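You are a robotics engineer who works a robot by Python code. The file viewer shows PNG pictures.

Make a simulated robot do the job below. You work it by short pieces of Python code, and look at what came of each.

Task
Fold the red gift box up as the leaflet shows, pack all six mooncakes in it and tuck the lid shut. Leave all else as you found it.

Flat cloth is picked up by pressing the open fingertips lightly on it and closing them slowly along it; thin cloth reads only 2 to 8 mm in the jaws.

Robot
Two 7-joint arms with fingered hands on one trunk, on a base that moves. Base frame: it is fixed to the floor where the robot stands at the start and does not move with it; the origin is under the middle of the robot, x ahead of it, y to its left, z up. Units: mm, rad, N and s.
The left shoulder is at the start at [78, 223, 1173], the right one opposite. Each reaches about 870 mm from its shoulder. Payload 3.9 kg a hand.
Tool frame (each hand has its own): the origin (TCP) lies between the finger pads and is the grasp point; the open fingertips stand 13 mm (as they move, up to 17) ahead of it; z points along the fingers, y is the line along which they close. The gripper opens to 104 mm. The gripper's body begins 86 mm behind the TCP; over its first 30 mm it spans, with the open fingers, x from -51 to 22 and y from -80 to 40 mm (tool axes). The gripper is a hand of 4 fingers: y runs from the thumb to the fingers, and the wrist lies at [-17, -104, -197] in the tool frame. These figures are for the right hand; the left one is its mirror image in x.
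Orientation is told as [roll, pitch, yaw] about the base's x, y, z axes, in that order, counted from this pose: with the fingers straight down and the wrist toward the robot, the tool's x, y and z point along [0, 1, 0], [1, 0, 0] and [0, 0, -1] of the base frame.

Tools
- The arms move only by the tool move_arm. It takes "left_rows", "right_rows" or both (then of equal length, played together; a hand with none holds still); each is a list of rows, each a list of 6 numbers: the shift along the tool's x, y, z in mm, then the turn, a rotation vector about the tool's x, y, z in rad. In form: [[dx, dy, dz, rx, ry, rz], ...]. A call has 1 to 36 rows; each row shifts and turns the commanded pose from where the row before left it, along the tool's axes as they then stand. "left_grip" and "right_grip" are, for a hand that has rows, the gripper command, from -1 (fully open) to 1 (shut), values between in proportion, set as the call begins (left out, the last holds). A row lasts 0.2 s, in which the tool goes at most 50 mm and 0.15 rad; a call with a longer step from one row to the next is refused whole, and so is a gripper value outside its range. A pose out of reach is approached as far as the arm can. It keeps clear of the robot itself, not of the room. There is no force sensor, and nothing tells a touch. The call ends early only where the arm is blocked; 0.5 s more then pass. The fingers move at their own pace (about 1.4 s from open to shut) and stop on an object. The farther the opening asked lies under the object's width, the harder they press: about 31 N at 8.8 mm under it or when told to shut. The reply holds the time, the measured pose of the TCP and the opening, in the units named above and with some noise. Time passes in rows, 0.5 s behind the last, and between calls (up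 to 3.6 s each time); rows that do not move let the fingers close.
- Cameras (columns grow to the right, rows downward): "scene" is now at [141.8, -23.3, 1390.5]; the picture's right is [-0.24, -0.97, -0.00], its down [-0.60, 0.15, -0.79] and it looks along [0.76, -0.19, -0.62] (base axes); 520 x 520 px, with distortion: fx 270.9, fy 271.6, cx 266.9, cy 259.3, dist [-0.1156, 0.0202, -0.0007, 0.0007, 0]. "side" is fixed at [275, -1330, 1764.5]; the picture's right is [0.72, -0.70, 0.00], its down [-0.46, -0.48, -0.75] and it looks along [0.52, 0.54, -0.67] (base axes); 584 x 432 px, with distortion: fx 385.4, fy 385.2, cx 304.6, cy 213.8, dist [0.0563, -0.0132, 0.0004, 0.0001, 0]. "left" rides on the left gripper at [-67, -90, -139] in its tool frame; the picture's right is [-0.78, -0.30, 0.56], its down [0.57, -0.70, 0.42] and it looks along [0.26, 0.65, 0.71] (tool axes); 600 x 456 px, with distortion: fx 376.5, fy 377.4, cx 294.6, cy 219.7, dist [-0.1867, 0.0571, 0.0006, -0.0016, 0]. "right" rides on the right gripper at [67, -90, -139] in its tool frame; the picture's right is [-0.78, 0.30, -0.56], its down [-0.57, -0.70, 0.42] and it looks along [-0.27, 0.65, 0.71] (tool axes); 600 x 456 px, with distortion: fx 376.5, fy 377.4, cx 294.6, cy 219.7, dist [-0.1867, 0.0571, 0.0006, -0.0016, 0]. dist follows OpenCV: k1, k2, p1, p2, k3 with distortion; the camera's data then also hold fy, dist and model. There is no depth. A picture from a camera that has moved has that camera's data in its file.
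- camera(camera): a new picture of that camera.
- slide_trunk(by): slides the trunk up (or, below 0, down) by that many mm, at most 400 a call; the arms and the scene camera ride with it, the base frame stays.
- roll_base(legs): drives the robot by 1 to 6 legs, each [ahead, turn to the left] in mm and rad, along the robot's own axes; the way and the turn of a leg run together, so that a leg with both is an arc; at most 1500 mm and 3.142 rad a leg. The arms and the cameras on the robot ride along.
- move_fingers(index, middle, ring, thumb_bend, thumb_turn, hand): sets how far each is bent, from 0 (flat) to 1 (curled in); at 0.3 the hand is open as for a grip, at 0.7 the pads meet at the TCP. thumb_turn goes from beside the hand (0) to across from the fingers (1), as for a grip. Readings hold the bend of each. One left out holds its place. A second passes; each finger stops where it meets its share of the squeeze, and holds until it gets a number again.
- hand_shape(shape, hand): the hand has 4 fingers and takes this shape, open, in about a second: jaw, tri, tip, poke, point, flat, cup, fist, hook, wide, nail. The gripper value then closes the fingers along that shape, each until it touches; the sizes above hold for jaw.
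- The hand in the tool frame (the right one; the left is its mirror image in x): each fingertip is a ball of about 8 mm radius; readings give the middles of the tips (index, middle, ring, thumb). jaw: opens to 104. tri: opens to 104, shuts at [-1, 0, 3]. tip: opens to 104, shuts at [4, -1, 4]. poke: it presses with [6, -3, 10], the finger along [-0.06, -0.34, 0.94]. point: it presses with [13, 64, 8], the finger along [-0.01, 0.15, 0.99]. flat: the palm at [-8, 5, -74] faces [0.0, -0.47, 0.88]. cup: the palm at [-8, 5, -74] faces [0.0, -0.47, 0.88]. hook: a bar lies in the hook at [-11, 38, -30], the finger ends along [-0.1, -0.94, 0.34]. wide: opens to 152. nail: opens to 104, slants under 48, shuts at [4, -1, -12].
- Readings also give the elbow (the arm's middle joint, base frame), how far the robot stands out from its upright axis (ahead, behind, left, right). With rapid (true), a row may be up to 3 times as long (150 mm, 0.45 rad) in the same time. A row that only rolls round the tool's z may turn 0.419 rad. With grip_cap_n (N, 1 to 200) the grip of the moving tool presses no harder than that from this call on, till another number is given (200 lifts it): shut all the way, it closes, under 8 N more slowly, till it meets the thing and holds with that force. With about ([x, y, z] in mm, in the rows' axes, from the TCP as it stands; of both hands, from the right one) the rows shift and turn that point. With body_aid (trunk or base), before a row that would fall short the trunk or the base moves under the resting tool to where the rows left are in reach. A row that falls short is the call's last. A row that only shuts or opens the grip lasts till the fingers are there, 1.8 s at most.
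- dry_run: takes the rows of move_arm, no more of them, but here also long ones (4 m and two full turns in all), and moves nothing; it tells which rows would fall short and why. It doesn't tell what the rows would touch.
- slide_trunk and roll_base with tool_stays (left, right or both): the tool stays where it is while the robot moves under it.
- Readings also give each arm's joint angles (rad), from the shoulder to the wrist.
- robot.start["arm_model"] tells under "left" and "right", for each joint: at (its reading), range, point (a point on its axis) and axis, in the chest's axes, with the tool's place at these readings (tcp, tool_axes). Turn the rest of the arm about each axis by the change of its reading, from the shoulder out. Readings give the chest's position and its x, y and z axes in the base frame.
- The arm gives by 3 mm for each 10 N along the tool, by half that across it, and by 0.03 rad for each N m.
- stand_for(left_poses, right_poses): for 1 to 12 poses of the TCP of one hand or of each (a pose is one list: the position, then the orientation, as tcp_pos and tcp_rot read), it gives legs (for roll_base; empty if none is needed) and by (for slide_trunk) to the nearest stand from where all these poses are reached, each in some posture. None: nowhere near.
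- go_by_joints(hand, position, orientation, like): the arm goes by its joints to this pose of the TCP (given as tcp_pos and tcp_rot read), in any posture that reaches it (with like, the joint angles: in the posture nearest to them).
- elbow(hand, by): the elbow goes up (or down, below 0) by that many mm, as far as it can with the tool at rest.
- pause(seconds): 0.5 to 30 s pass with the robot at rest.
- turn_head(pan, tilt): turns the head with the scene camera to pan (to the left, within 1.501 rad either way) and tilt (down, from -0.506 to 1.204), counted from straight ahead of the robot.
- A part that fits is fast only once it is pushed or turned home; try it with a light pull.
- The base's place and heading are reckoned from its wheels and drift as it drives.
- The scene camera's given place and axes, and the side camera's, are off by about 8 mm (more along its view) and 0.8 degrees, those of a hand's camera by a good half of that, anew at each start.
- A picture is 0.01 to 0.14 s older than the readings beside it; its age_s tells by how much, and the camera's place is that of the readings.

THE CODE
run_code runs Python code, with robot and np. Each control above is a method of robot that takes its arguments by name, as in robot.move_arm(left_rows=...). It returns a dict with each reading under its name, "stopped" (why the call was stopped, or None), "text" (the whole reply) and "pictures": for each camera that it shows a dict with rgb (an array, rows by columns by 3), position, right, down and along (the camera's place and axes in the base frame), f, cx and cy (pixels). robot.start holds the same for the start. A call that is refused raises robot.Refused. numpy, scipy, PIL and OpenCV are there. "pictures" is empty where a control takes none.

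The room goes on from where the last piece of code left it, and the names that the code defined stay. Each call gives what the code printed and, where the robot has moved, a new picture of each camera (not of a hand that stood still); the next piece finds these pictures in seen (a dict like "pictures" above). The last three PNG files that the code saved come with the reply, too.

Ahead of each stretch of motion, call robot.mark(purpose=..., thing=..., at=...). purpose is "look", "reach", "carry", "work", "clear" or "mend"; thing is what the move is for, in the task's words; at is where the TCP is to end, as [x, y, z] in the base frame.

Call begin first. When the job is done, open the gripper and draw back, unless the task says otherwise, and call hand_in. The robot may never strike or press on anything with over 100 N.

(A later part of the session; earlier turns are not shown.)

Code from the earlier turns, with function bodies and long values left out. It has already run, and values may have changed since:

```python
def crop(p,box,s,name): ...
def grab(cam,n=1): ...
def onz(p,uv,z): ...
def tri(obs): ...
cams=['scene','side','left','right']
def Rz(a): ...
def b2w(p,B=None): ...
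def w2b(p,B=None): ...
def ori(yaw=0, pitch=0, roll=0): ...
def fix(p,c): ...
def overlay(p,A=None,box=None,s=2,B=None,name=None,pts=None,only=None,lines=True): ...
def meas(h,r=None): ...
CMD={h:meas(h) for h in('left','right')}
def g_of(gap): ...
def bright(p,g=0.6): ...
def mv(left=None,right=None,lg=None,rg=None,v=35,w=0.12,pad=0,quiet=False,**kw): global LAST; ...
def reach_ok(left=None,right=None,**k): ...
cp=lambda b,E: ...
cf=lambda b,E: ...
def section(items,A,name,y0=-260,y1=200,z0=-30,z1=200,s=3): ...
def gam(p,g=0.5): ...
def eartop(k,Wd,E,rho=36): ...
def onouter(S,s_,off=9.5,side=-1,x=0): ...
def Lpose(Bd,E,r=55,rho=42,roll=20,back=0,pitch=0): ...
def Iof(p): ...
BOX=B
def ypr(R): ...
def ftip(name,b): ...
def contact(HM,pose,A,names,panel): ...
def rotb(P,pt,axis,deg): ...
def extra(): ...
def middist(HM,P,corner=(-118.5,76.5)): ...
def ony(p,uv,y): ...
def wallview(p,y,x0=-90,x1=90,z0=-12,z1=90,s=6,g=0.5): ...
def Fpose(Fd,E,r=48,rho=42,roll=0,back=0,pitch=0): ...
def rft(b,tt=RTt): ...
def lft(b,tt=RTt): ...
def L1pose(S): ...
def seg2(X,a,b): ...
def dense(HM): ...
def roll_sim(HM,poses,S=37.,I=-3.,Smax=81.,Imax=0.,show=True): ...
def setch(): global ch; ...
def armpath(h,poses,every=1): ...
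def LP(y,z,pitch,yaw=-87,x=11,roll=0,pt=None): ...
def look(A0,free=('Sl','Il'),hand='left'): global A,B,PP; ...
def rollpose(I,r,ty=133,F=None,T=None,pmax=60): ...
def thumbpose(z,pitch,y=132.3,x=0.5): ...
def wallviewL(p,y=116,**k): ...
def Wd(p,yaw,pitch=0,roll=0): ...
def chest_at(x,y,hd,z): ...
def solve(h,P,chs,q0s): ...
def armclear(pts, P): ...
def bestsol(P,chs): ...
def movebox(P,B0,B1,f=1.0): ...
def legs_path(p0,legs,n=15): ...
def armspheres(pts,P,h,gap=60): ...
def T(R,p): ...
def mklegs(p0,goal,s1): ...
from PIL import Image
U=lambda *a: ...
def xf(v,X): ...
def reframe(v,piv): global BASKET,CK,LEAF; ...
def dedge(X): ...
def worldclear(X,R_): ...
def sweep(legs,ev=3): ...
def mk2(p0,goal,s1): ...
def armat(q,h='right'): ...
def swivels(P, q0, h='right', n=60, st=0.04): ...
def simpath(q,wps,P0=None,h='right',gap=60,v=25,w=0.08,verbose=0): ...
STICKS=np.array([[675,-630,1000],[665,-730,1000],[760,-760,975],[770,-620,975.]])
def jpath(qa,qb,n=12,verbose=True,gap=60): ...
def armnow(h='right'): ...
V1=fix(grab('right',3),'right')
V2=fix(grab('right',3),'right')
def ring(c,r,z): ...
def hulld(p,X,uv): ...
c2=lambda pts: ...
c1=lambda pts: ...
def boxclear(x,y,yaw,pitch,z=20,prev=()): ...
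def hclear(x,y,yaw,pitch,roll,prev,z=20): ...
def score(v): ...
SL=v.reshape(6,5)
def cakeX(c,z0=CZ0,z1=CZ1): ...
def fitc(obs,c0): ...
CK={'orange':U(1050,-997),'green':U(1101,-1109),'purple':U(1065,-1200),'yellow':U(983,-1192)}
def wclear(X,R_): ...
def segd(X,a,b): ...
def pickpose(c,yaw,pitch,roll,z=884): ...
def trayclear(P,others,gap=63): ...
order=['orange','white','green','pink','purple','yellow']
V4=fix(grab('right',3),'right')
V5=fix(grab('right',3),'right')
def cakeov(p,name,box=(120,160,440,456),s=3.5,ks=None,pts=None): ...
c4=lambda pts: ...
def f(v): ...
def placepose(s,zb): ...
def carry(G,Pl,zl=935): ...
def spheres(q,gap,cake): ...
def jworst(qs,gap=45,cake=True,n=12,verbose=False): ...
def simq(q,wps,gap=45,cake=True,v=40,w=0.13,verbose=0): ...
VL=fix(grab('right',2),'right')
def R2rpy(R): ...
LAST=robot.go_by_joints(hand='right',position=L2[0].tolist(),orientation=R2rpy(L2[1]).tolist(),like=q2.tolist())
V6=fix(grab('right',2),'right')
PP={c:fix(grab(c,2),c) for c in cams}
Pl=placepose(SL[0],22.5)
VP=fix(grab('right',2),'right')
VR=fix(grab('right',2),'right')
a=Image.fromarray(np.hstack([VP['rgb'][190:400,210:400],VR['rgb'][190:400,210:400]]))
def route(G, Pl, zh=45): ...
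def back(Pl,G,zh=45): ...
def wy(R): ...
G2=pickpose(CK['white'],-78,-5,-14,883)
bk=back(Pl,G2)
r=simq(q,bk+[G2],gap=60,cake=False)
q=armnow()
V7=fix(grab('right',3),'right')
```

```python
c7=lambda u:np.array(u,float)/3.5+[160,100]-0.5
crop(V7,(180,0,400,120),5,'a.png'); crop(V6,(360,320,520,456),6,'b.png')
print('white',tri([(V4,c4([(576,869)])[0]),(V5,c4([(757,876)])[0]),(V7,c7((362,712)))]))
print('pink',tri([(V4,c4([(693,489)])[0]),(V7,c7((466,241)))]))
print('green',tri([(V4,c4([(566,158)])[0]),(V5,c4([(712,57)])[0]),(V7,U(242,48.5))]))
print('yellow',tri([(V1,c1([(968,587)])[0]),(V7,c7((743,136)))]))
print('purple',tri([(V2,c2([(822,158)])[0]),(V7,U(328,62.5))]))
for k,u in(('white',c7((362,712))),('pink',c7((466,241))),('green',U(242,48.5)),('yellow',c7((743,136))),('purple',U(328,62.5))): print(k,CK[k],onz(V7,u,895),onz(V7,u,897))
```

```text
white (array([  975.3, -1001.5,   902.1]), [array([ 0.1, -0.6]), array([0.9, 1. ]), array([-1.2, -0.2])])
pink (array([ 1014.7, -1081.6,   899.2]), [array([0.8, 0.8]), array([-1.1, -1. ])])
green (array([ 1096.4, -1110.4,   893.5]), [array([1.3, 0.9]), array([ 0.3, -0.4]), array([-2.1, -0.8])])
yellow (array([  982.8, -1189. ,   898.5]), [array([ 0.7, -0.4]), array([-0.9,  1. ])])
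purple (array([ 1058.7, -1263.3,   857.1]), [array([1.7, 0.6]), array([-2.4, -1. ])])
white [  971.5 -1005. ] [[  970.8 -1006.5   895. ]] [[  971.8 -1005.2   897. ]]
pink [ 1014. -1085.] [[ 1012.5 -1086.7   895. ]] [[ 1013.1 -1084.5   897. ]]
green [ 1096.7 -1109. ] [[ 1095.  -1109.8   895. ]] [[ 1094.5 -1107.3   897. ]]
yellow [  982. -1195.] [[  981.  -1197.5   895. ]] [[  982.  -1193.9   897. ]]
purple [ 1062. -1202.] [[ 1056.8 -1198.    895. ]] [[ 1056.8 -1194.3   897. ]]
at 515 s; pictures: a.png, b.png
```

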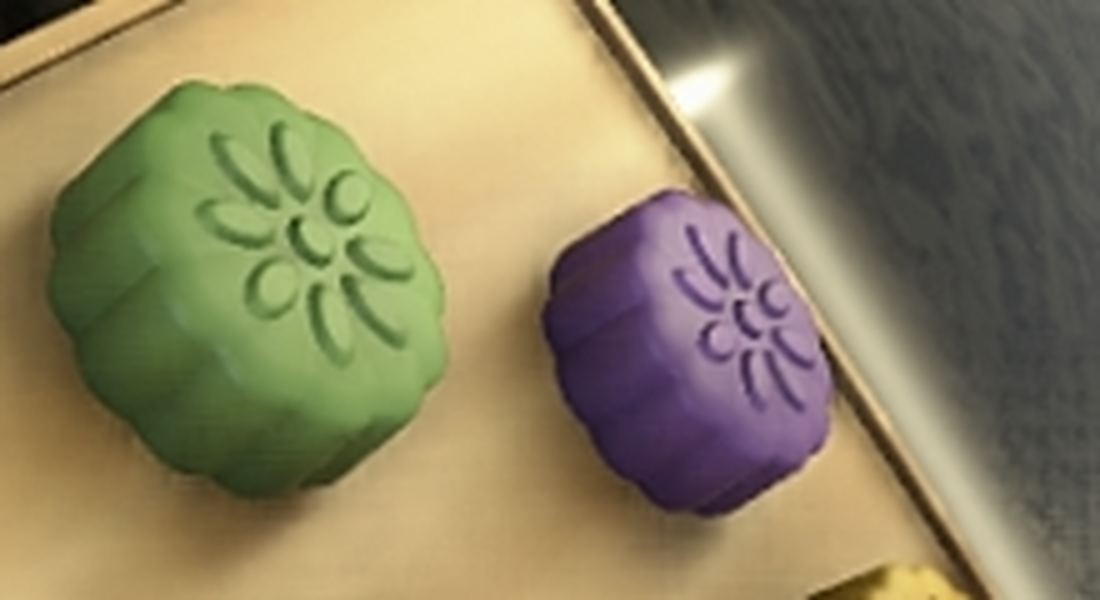

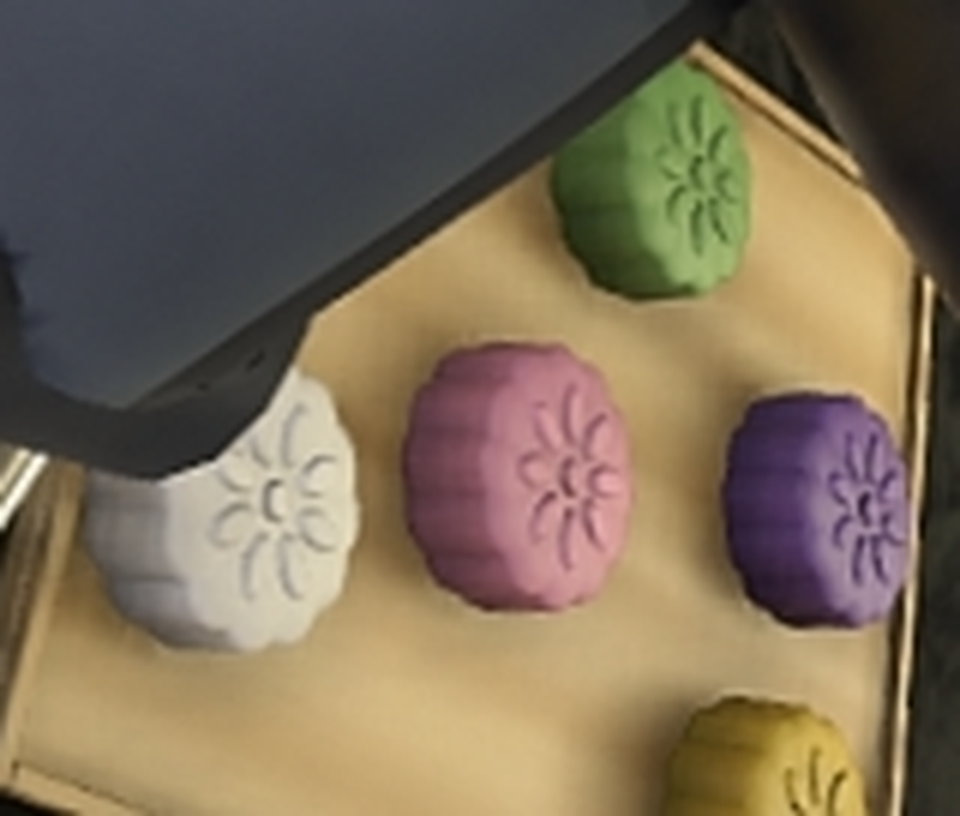

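```python
CK.update(white=U(972,-1005),pink=U(1013.5,-1084),green=U(1096,-1109),yellow=U(982,-1193),purple=U(1058,-1196)); CZ0=872
def pick(k,G):
    off=meas('right')[0]-CMD['right'][0]; G=(G[0]-0.6*off,G[1])
    mv(right=[(G[0]+[0,0,16],G[1],22),(G[0],G[1],9)],quiet=True); armnow()
    mv(right=[G],rg=g_of(38),grip_cap_n=10,pad=1,quiet=True); q=armnow(); print(LAST['right_fingertips'])
    assert 40<LAST['right_finger_gap']<50
    return G,q,meas('right')[0][2]
def carry(k,G,Pl,q):
    rt=route(G,Pl); r=simq(q,rt+[Pl]); print(r); assert r[2]>0.1 and r[3]<0.01 and min(v for k_,v in r[1].items() if k_!='box')>12 and reach_ok(right=rt,w=0.14)
    robot.mark(purpose='carry',thing=k+' mooncake',at=Pl[0].tolist())
    mv(right=[(G[0]+[0,0,10],G[1],10)]+rt,w=0.14,quiet=True); q=armnow(); print(CMD['right'][0]); return q
G2,q,zp=pick('white',pickpose(CK['white'],-78,-5,-14,884))
P2=placepose(SL[1],884-862-4.5); q=carry('white',G2,P2,q)
PP={c:fix(grab(c,2),c) for c in cams}; overlay(bright(PP['right']),s=2,name='a.png',pts=b2w(U(SL[0,0],SL[0,1],29)))
```

```text
right [  972.2 -1004.4   887.5] [0.58, 1.92, -1.8, 1.52, 1.98, -1.06, 2.3] elbow [771.3, -995.9, 1360.1] gap 58.7 {'box': 359, 'leaf': 54, 'basket': 48, 'counter': 6, 'backwall': 101, 'hood': 135, 'sticks': 243}
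right [  972.  -1004.8   887.7] [0.58, 1.92, -1.8, 1.52, 1.98, -1.06, 2.3] elbow [771.3, -995.9, 1360.1] gap 45.7 {'box': 359, 'leaf': 54, 'basket': 48, 'counter': 7, 'backwall': 102, 'hood': 135, 'sticks': 243}
[[10.6, 31.8, 3.7], [-12.2, 32.3, 3.1], [-31.9, 26.4, -0.1], [-0.3, -31.1, 2.2]]
(array([ 0.8,  1.3, -1.2,  1.5,  1.8, -0.6, -0.9]), {'box': 13, 'leaf': 56, 'basket': 31, 'backwall': 91, 'hood': 49, 'sticks': 11}, 0.19, 0.0, 0.19)
Traceback (most recent call last):
  File "code308", line 14, in <module>
    P2=placepose(SL[1],884-862-4.5); q=carry('white',G2,P2,q)
                                       ~~~~~^^^^^^^^^^^^^^^^^
  File "code308", line 10, in carry
    rt=route(G,Pl); r=simq(q,rt+[Pl]); print(r); assert r[2]>0.1 and r[3]<0.01 and min(v for k_,v in r[1].items() if k_!='box')>12 and reach_ok(right=rt,w=0.14)
                                                        ^^^^^^^^^^^^^^^^^^^^^^^^^^^^^^^^^^^^^^^^^^^^^^^^^^^^^^^^^^^^^^^^^^^^^^^^^^^^^^^^^^^^^^^^^^^^^^^^^^^^^^^^
AssertionError
at 518 s; pictures: scene, right, side
```

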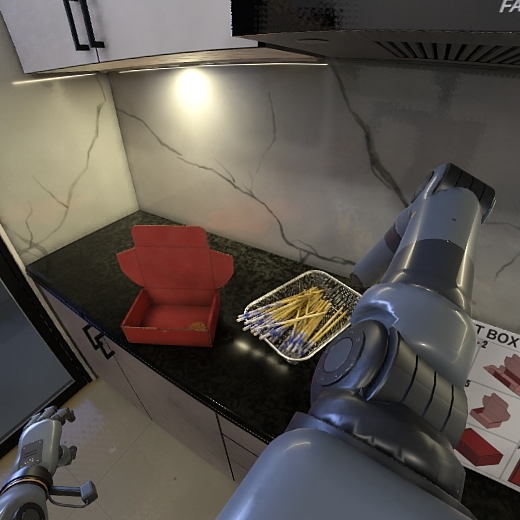

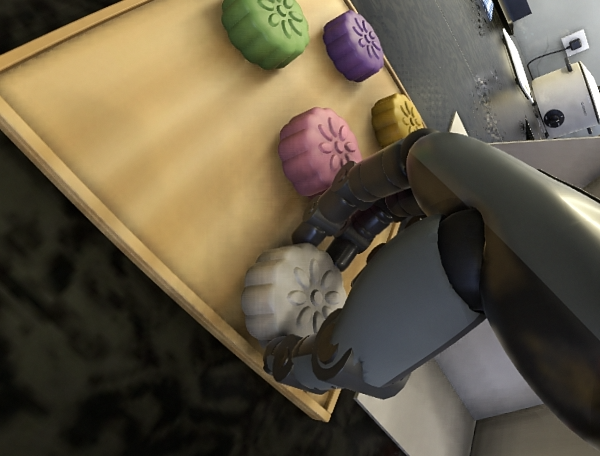

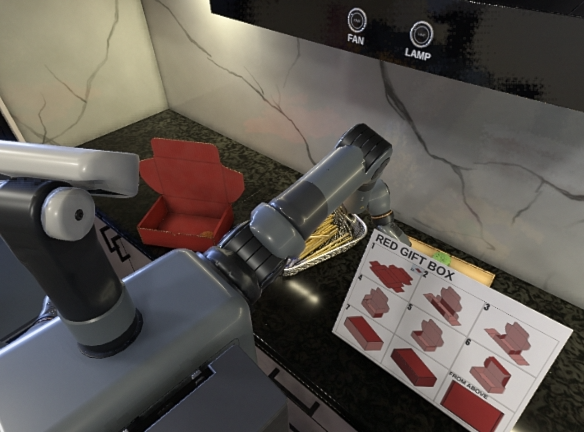

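```python
STICKS[:2,2]=992
P2=placepose(SL[1],884-862-4.5); q=carry('white',G2,P2,q)
PP={c:fix(grab(c,2),c) for c in cams}; overlay(bright(PP['right']),s=2,name='a.png',pts=b2w(U(SL[0,0],SL[0,1],29)))
```

```text
(array([ 0.8,  1.3, -1.2,  1.5,  1.8, -0.6, -0.9]), {'box': 13, 'leaf': 56, 'basket': 31, 'backwall': 91, 'hood': 49, 'sticks': 16}, 0.19, 0.0, 0.19)
right [ 705.3 -477.9  977.5] [0.99, 1.5, -1.26, 1.63, 1.84, -0.72, -0.88] elbow [759.1, -877.3, 1306.3] gap 45.7 {'box': 25, 'leaf': 179, 'basket': 100, 'counter': 91, 'backwall': 356, 'hood': 189, 'sticks': 103}
[ 706.8 -477.1  977.9]
at 526 s; pictures: scene, right, side, a.png
```

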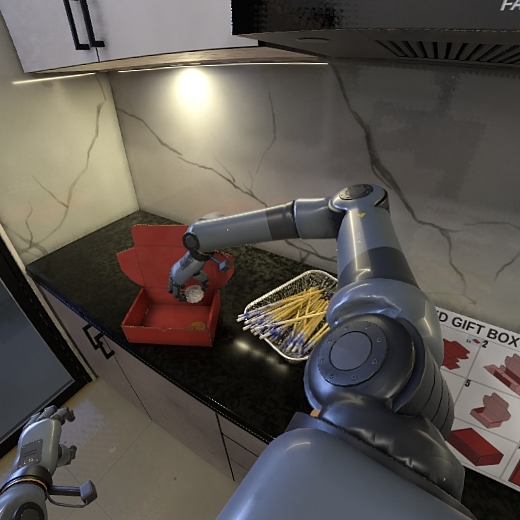

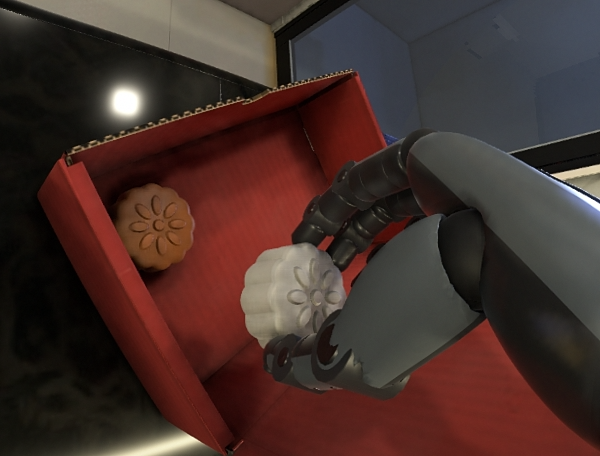

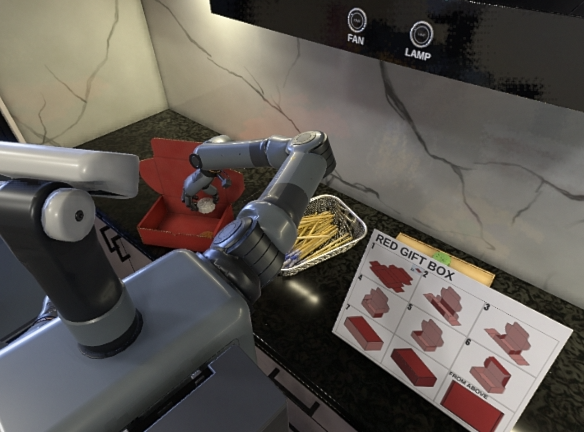

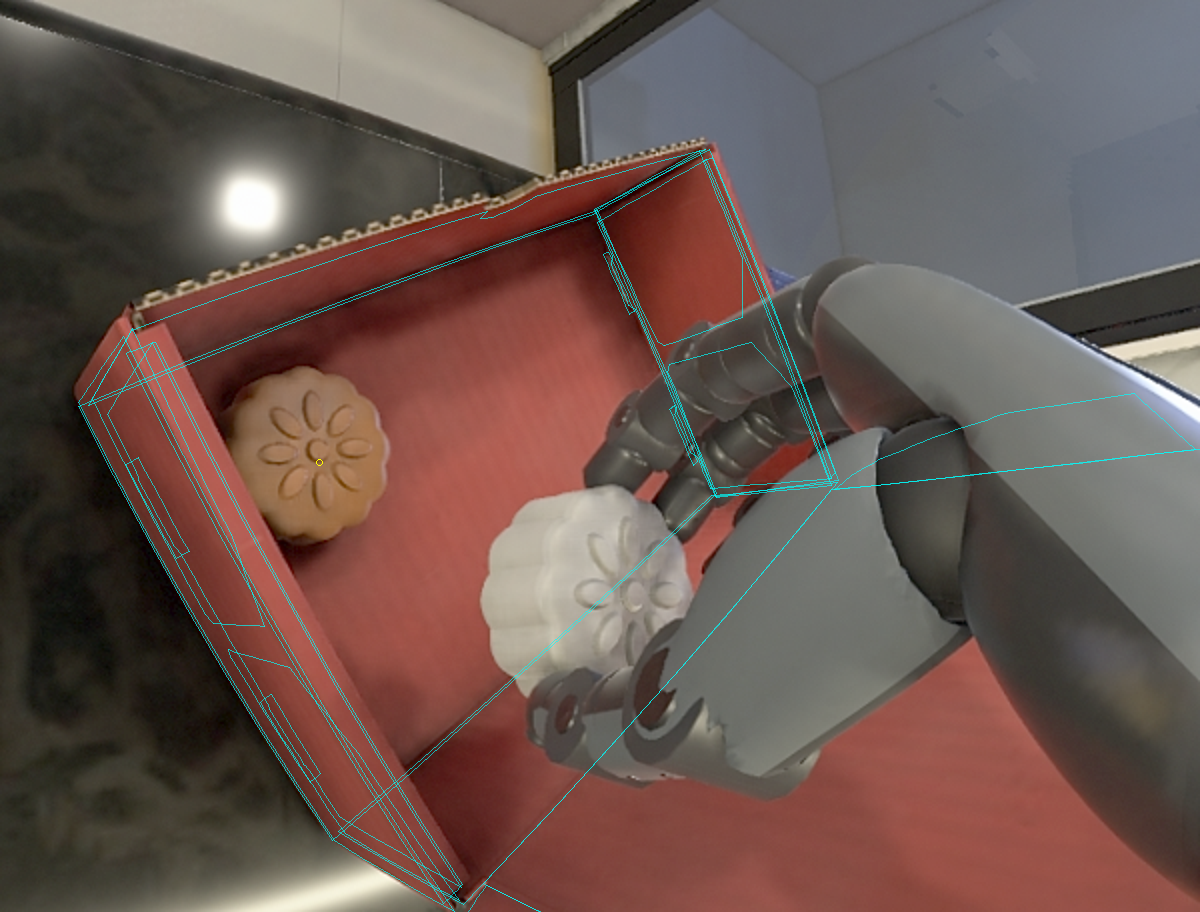

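```python
BOX['c']=BOX['c']+Rz(BOX['th'])@U(-2.5,0,0)
def place(k,Pl,gap=56):
    off=meas('right')[0]-CMD['right'][0]; Pl=(Pl[0]-0.5*off,Pl[1])
    mv(right=[(Pl[0]+[0,0,22],Pl[1],26),(Pl[0]+[0,0,5],Pl[1],12),(Pl[0],Pl[1],5)],quiet=True); armnow()
    va=fix(grab('right',1),'right')
    robot.mark(purpose='clear',thing=k+' mooncake',at=(Pl[0]+[0,0,95]).tolist())
    mv(right=[Pl],rg=g_of(gap),pad=1,quiet=True); q=armnow(); vb=fix(grab('right',2),'right')
    a=Image.fromarray(np.hstack([va['rgb'][190:400,210:400],vb['rgb'][190:400,210:400]])); a.resize((a.width*3,a.height*3),Image.LANCZOS).save('a.png')
    overlay(bright(vb),s=2,name='b.png'); return Pl,q,vb
P2,q,vb=place('white',placepose(SL[1],884-862-4))
for yw in(-70,-62,-55):
    G3=pickpose(CK['green'],yw,-5,0,884); r=simq(q,back(P2,G3)+[G3],gap=60,cake=False); print(yw,trayclear(G3,order[3:],58),r[0].round(2).tolist(),r[1:])
    P3=placepose(SL[2],18); r2=simq(r[0],route(G3,P3)+[P3]); print('    ',r2[0].round(2).tolist(),r2[1:])
```

```text
right [ 703.6 -477.6  885.4] [0.86, 1.34, -1.28, 1.48, 1.79, -0.59, -0.95] elbow [749.4, -858.6, 1259.4] gap 46.0 {'box': 12, 'leaf': 163, 'basket': 45, 'counter': 0, 'backwall': 356, 'hood': 230, 'sticks': 15}
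right [ 705.7 -478.6  883.9] [0.86, 1.34, -1.28, 1.48, 1.79, -0.59, -0.95] elbow [747.6, -858.1, 1258.8] gap 54.0 {'box': 11, 'leaf': 162, 'basket': 44, 'counter': -2, 'backwall': 355, 'hood': 231, 'sticks': 14}
-70 (18, 5) [0.56, 1.74, -2.19, 1.09, 2.33, -0.65, 1.91] ({'box': 11, 'leaf': 56, 'basket': 49, 'backwall': 32, 'hood': 51, 'sticks': 44}, 0.19, 0.0, 0.21)
     [0.94, 1.27, -1.45, 1.65, 0.94, -0.68, 1.04] ({'box': 11, 'leaf': 73, 'basket': 43, 'backwall': 32, 'hood': 66, 'sticks': 44}, 0.19, 0.0, 0.23)
-62 (14, 9) [0.6, 1.78, -2.24, 1.18, 2.23, -0.53, 1.88] ({'box': 11, 'leaf': 57, 'basket': 50, 'backwall': 47, 'hood': 49, 'sticks': 44}, 0.17, 0.0, 0.2)
     [0.93, 1.27, -1.44, 1.65, 0.94, -0.69, 1.03] ({'box': 11, 'leaf': 72, 'basket': 43, 'backwall': 47, 'hood': 62, 'sticks': 44}, 0.2, 0.0, 0.22)
-55 (10, 13) [0.62, 1.81, -2.27, 1.24, 2.13, -0.44, 1.86] ({'box': 11, 'leaf': 56, 'basket': 51, 'backwall': 56, 'hood': 47, 'sticks': 44}, 0.16, 0.0, 0.19)
     [0.92, 1.27, -1.42, 1.65, 0.94, -0.69, 1.03] ({'box': 11, 'leaf': 71, 'basket': 43, 'backwall': 57, 'hood': 59, 'sticks': 44}, 0.19, 0.0, 0.2)
at 529 s; pictures: scene, right, side, a.png, b.png
```

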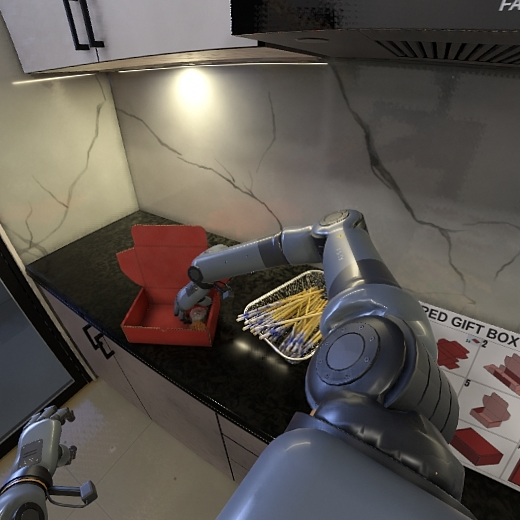

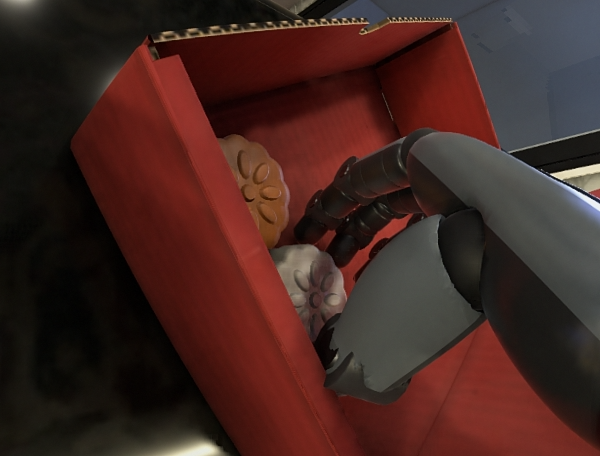

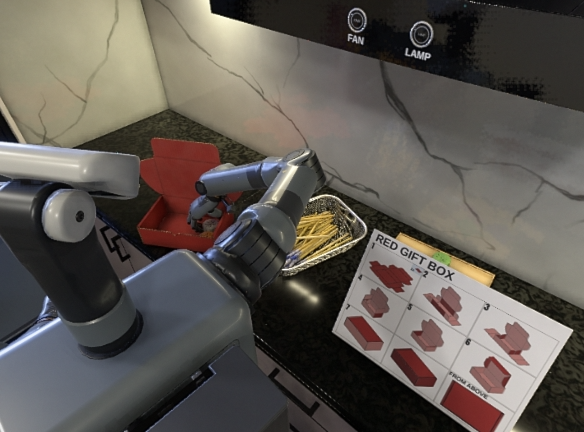

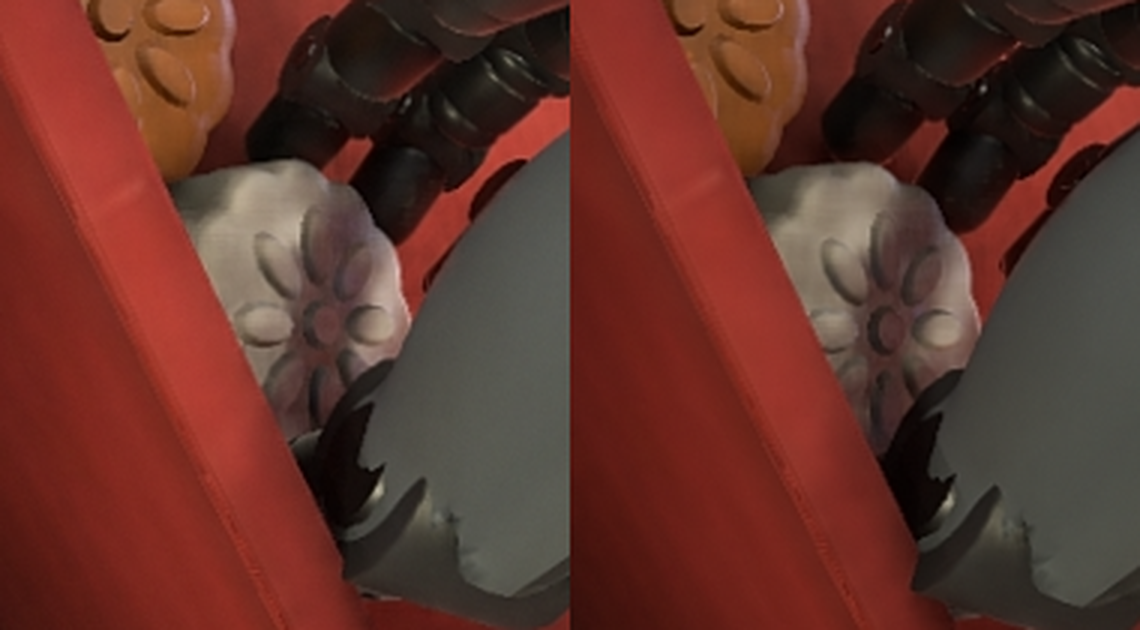

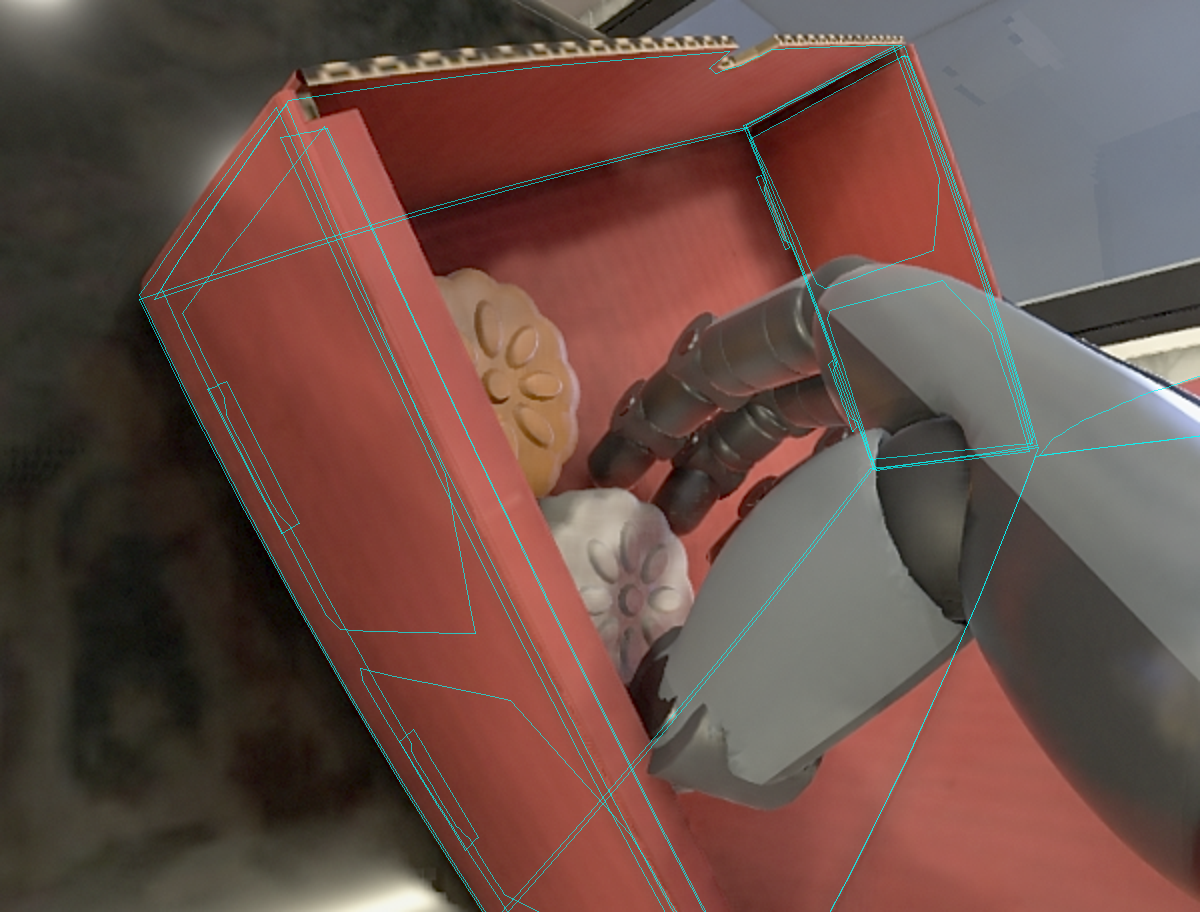

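```python
def goback(k,Pl,G,q,others):
    bk=back(Pl,G); r=simq(q,bk+[G],gap=60,cake=False); print(trayclear(G,others,58),r)
    assert r[2]>0.1 and r[3]<0.01 and min(v for k_,v in r[1].items() if k_!='box')>12 and reach_ok(right=bk,w=0.14)
    robot.mark(purpose='reach',thing=k+' mooncake',at=G[0].tolist())
    mv(right=[(Pl[0]+[0,0,30],Pl[1],15)]+bk,rg=g_of(59),w=0.14,quiet=True); q=armnow(); print(CMD['right'][0])
    v=fix(grab('right',3),'right'); cakeov(v,'a.png',ks=[k]+others,box=(160,100,480,400)); return q,v
G3=pickpose(CK['green'],-60,-5,0,884); q,V8=goback('green',P2,G3,q,order[3:])
```

```text
(13, 10) (array([ 0.6,  1.8, -2.2,  1.2,  2.2, -0.5,  1.9]), {'box': 11, 'leaf': 56, 'basket': 50, 'backwall': 51, 'hood': 48, 'sticks': 44}, 0.17, 0.0, 0.2)
right [ 1096.9 -1110.2   932.4] [0.63, 1.95, -2.16, 1.3, 2.06, -0.57, 1.9] elbow [770.0, -1008.5, 1361.9] gap 59.6 {'box': 484, 'leaf': 88, 'basket': 164, 'counter': 51, 'backwall': 50, 'hood': 130, 'sticks': 361}
[ 1096.  -1108.4   932.6]
at 537 s; pictures: scene, right, side, a.png
```

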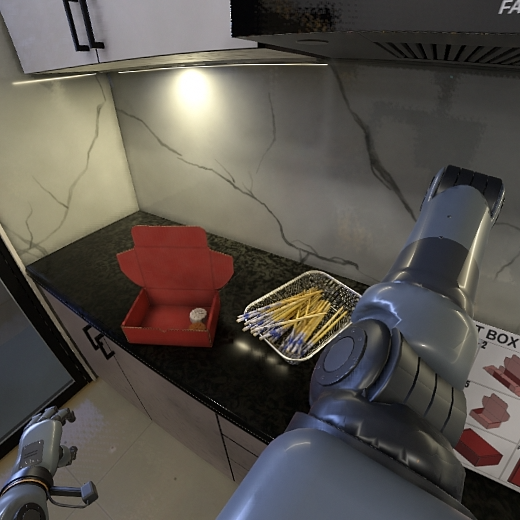

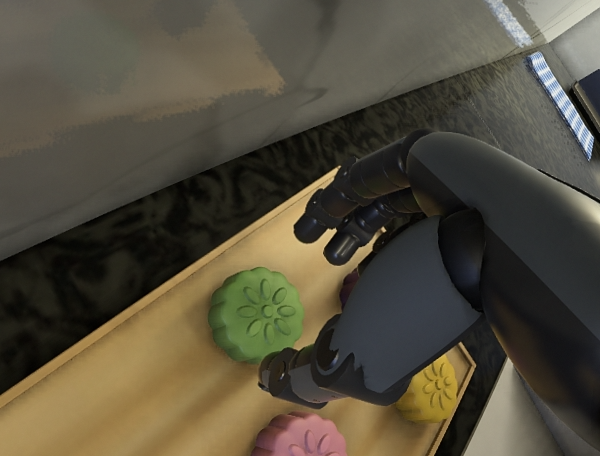

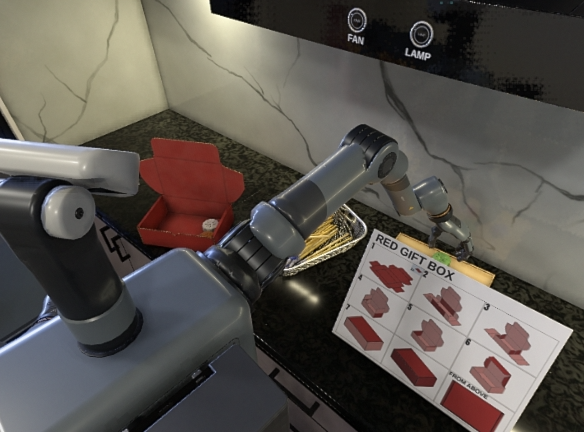

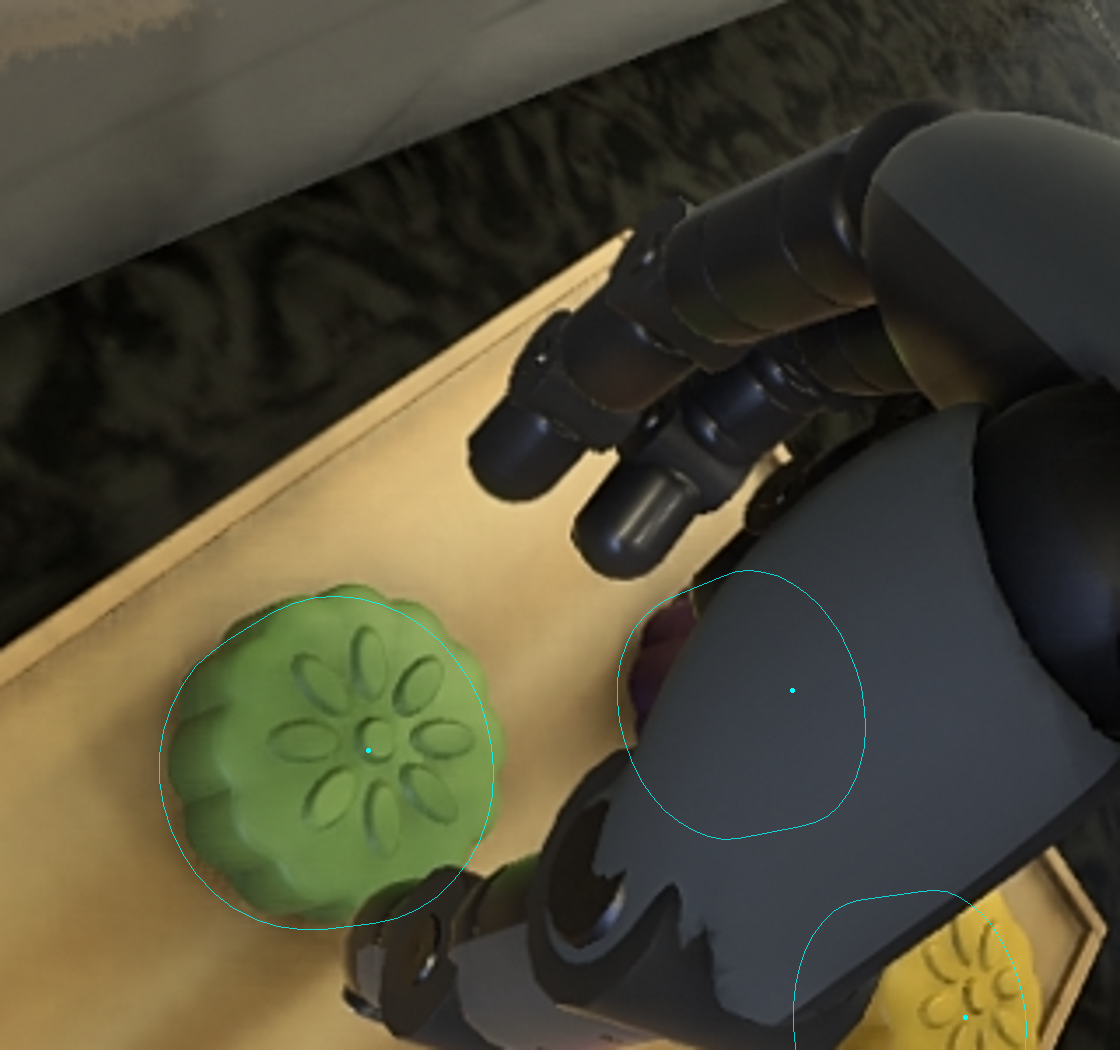

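```python
CK['green']=onz(V8,c7((376,740)),896)[0,:2]; print(CK['green'])
G3,q,zp=pick('green',pickpose(CK['green'],-60,-5,0,884))
P3=placepose(SL[2],18); q=carry('green',G3,P3,q)
PP={c:fix(grab(c,2),c) for c in cams}; overlay(bright(PP['right']),s=2,name='a.png',pts=b2w(np.c_[SL[:3,:2],[29]*3]))
```

```text
[ 1096.7 -1111. ]
right [ 1097.5 -1110.4   888. ] [0.53, 1.78, -2.17, 1.18, 2.22, -0.51, 1.86] elbow [776.5, -988.7, 1321.5] gap 59.6 {'box': 457, 'leaf': 59, 'basket': 141, 'counter': 9, 'backwall': 49, 'hood': 171, 'sticks': 329}
right [ 1097.8 -1110.4   887.7] [0.53, 1.78, -2.17, 1.18, 2.22, -0.51, 1.86] elbow [778.9, -988.2, 1324.6] gap 47.0 {'box': 457, 'leaf': 58, 'basket': 141, 'counter': 9, 'backwall': 49, 'hood': 171, 'sticks': 329}
[[9.8, 31.5, 3.7], [-11.7, 33.1, 3.9], [-31.8, 27.1, -0.1], [-0.1, -29.8, 2.6]]
(array([ 0.9,  1.3, -1.4,  1.6,  0.9, -0.7,  1. ]), {'box': 11, 'leaf': 73, 'basket': 43, 'backwall': 50, 'hood': 52, 'sticks': 44}, 0.2, 0.0, 0.21)
right [ 629.9 -466.1  980.2] [0.9, 1.38, -1.18, 1.79, 1.09, -0.89, 0.9] elbow [751.8, -861.6, 1279.6] gap 46.7 {'box': 42, 'leaf': 173, 'basket': 131, 'counter': 96, 'backwall': 368, 'hood': 214, 'sticks': 131}
[ 628.6 -468.   978.6]
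at 545 s; pictures: scene, right, side, a.png
```

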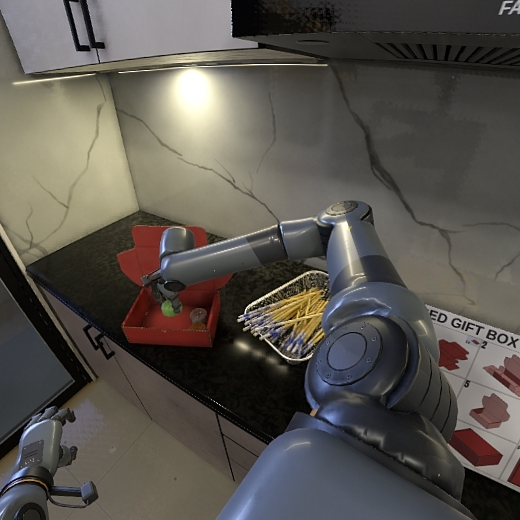

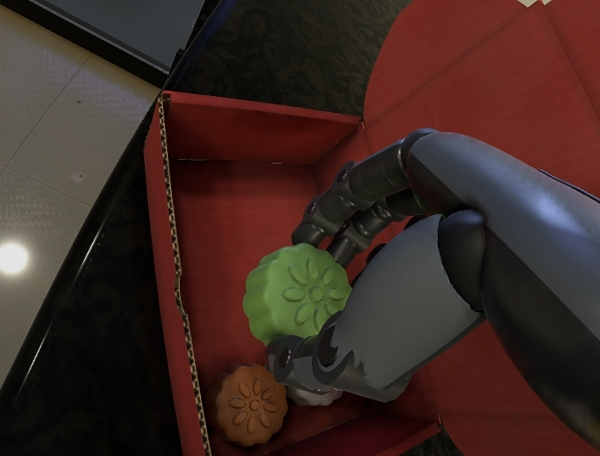

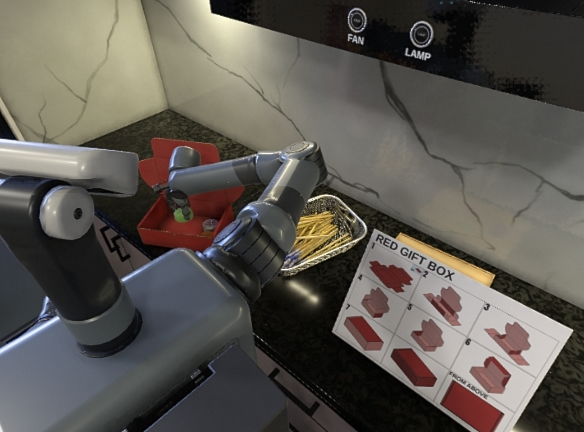

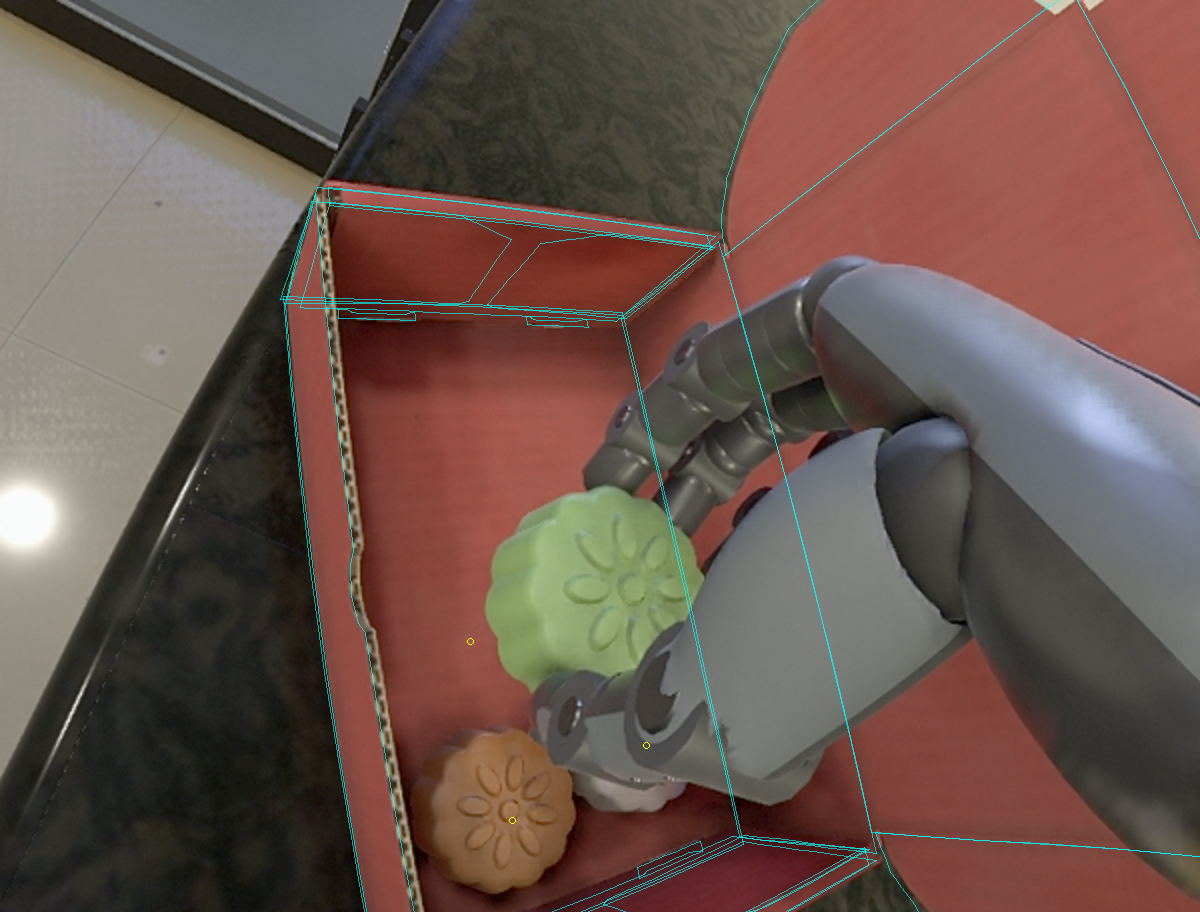

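```python
s3=SL[2]+[0,2,0,0,0]
P3,q,vb=place('green',placepose(s3,18))
for yw in(-80,-70,-60):
    G4=pickpose(CK['pink'],yw,-5,-22,884); r=simq(q,back(P3,G4)+[G4],gap=60,cake=False); print(yw,trayclear(G4,order[4:],58),r[0].round(2).tolist(),r[1:])
    P4=placepose(SL[3],18); r2=simq(r[0],route(G4,P4)+[P4]); print('    ',r2[0].round(2).tolist(),r2[1:])
```

```text
right [ 625.9 -465.3  884.3] [0.81, 1.24, -1.27, 1.64, 0.91, -0.74, 0.98] elbow [737.6, -846.4, 1235.1] gap 46.3 {'box': 12, 'leaf': 161, 'basket': 106, 'counter': 3, 'backwall': 379, 'hood': 248, 'sticks': 87}
right [ 627.4 -466.7  881.6] [0.81, 1.24, -1.28, 1.64, 0.92, -0.75, 0.97] elbow [737.6, -846.4, 1235.1] gap 54.9 {'box': 7, 'leaf': 159, 'basket': 102, 'counter': -1, 'backwall': 380, 'hood': 250, 'sticks': 82}
-80 (43, 28) [0.38, 1.72, -1.81, 1.03, 2.33, -1.16, 1.83] ({'box': 7, 'leaf': 53, 'basket': 46, 'backwall': 45, 'hood': 67, 'sticks': 50}, 0.2, 0.0, 0.12)
     [0.7, 1.11, -0.9, 1.33, 1.63, -0.76, -1.28] ({'box': 14, 'leaf': 69, 'basket': 39, 'backwall': 45, 'hood': 44, 'sticks': 38}, 0.16, 0.0, 0.28)
-70 (50, 29) [0.42, 1.79, -1.83, 1.19, 2.18, -1.05, 1.82] ({'box': 7, 'leaf': 56, 'basket': 48, 'backwall': 64, 'hood': 64, 'sticks': 50}, 0.2, 0.0, 0.12)
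     [0.67, 1.08, -0.84, 1.33, 1.59, -0.79, -1.27] ({'box': 14, 'leaf': 69, 'basket': 38, 'backwall': 64, 'hood': 36, 'sticks': 38}, 0.17, 0.0, 0.3)
-60 (55, 31) [0.44, 1.85, -1.85, 1.33, 2.02, -0.94, 1.82] ({'box': 7, 'leaf': 53, 'basket': 49, 'backwall': 86, 'hood': 61, 'sticks': 50}, 0.2, 0.0, 0.11)
     [0.62, 1.05, -0.76, 1.33, 1.53, -0.83, -1.28] ({'box': 14, 'leaf': 67, 'basket': 38, 'backwall': 86, 'hood': 23, 'sticks': 38}, 0.18, 0.0, 0.39)
at 548 s; pictures: scene, right, side, a.png, b.png
```

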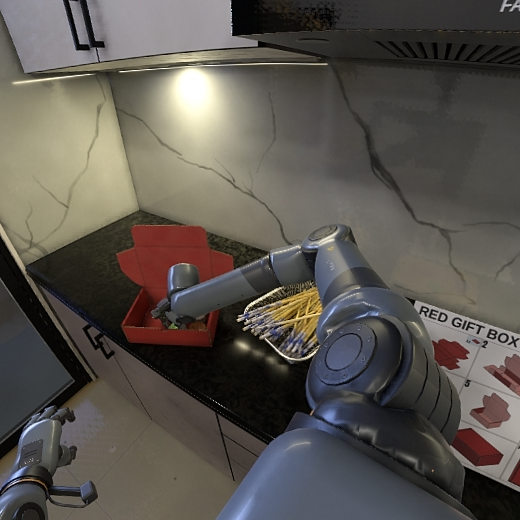

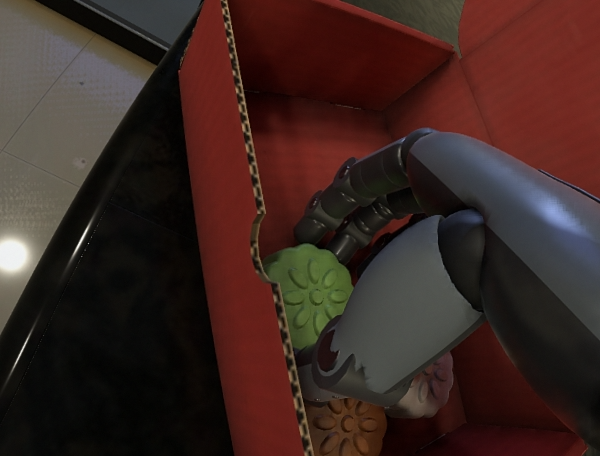

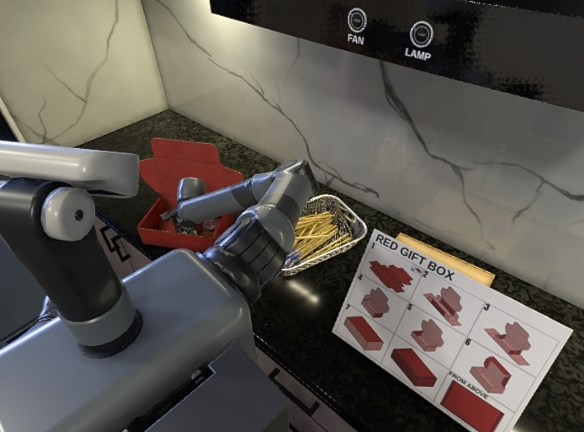

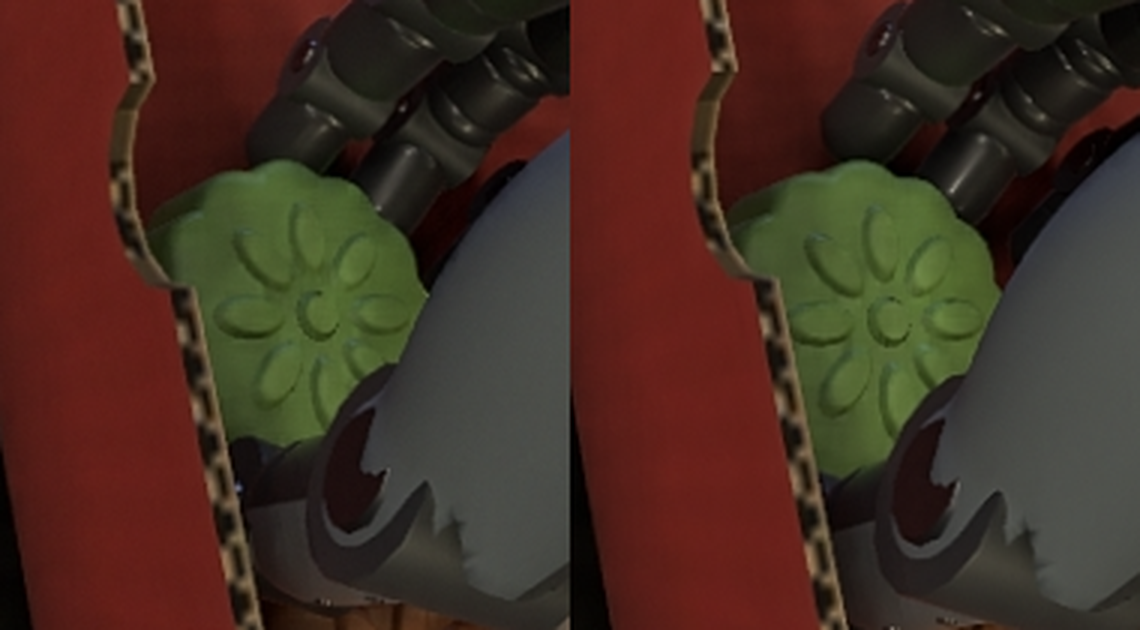

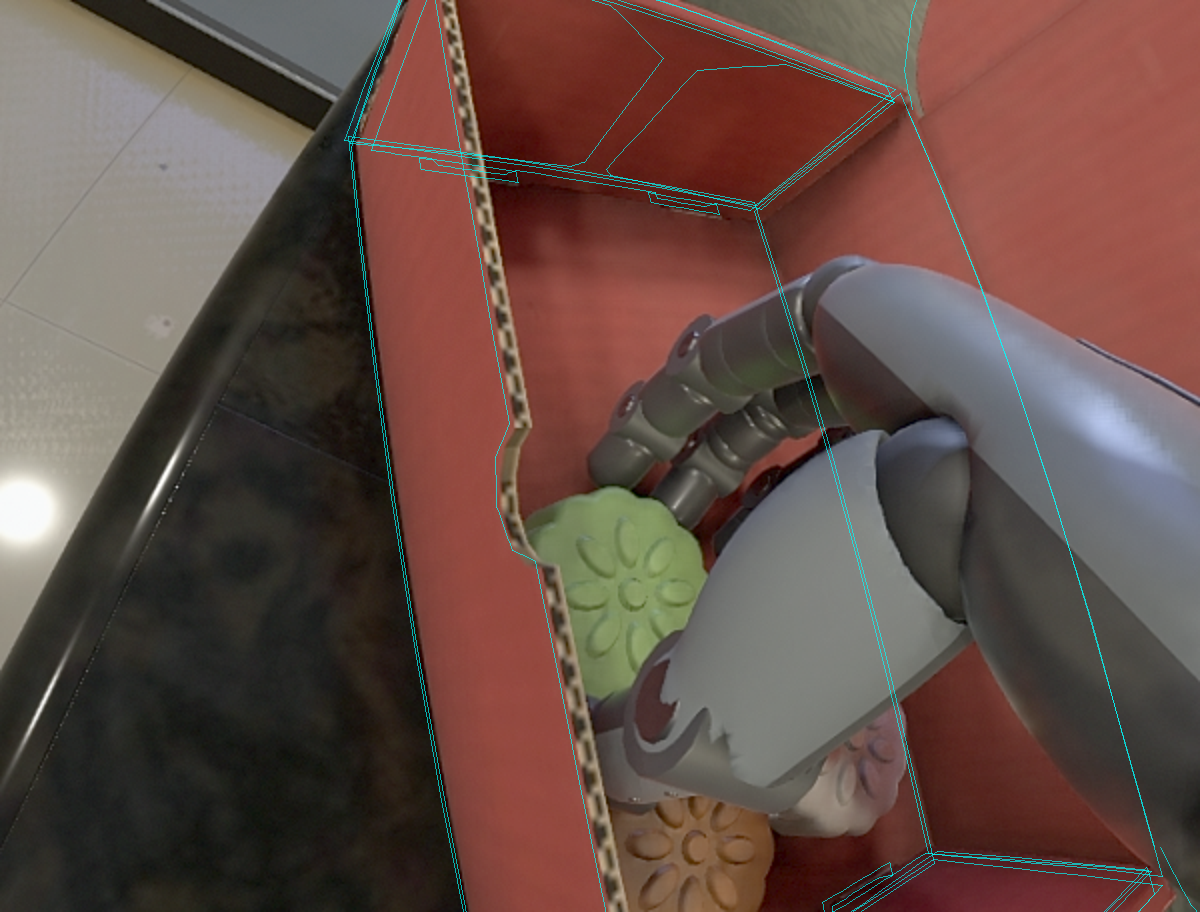

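```python
G4=pickpose(CK['pink'],-78,-5,-22,884); q,V9=goback('pink',P3,G4,q,order[4:])
```

```text
(44, 28) (array([ 0.4,  1.7, -1.8,  1.1,  2.3, -1.1,  1.8]), {'box': 7, 'leaf': 53, 'basket': 46, 'backwall': 49, 'hood': 66, 'sticks': 50}, 0.2, 0.0, 0.12)
right [ 1016.  -1082.5   931.5] [0.35, 1.86, -1.72, 1.16, 2.26, -1.18, 1.83] elbow [776.4, -997.2, 1344.9] gap 57.0 {'box': 447, 'leaf': 85, 'basket': 120, 'counter': 48, 'backwall': 47, 'hood': 153, 'sticks': 332}
[ 1014.9 -1083.2   932.2]
at 555 s; pictures: scene, right, side, a.png
```

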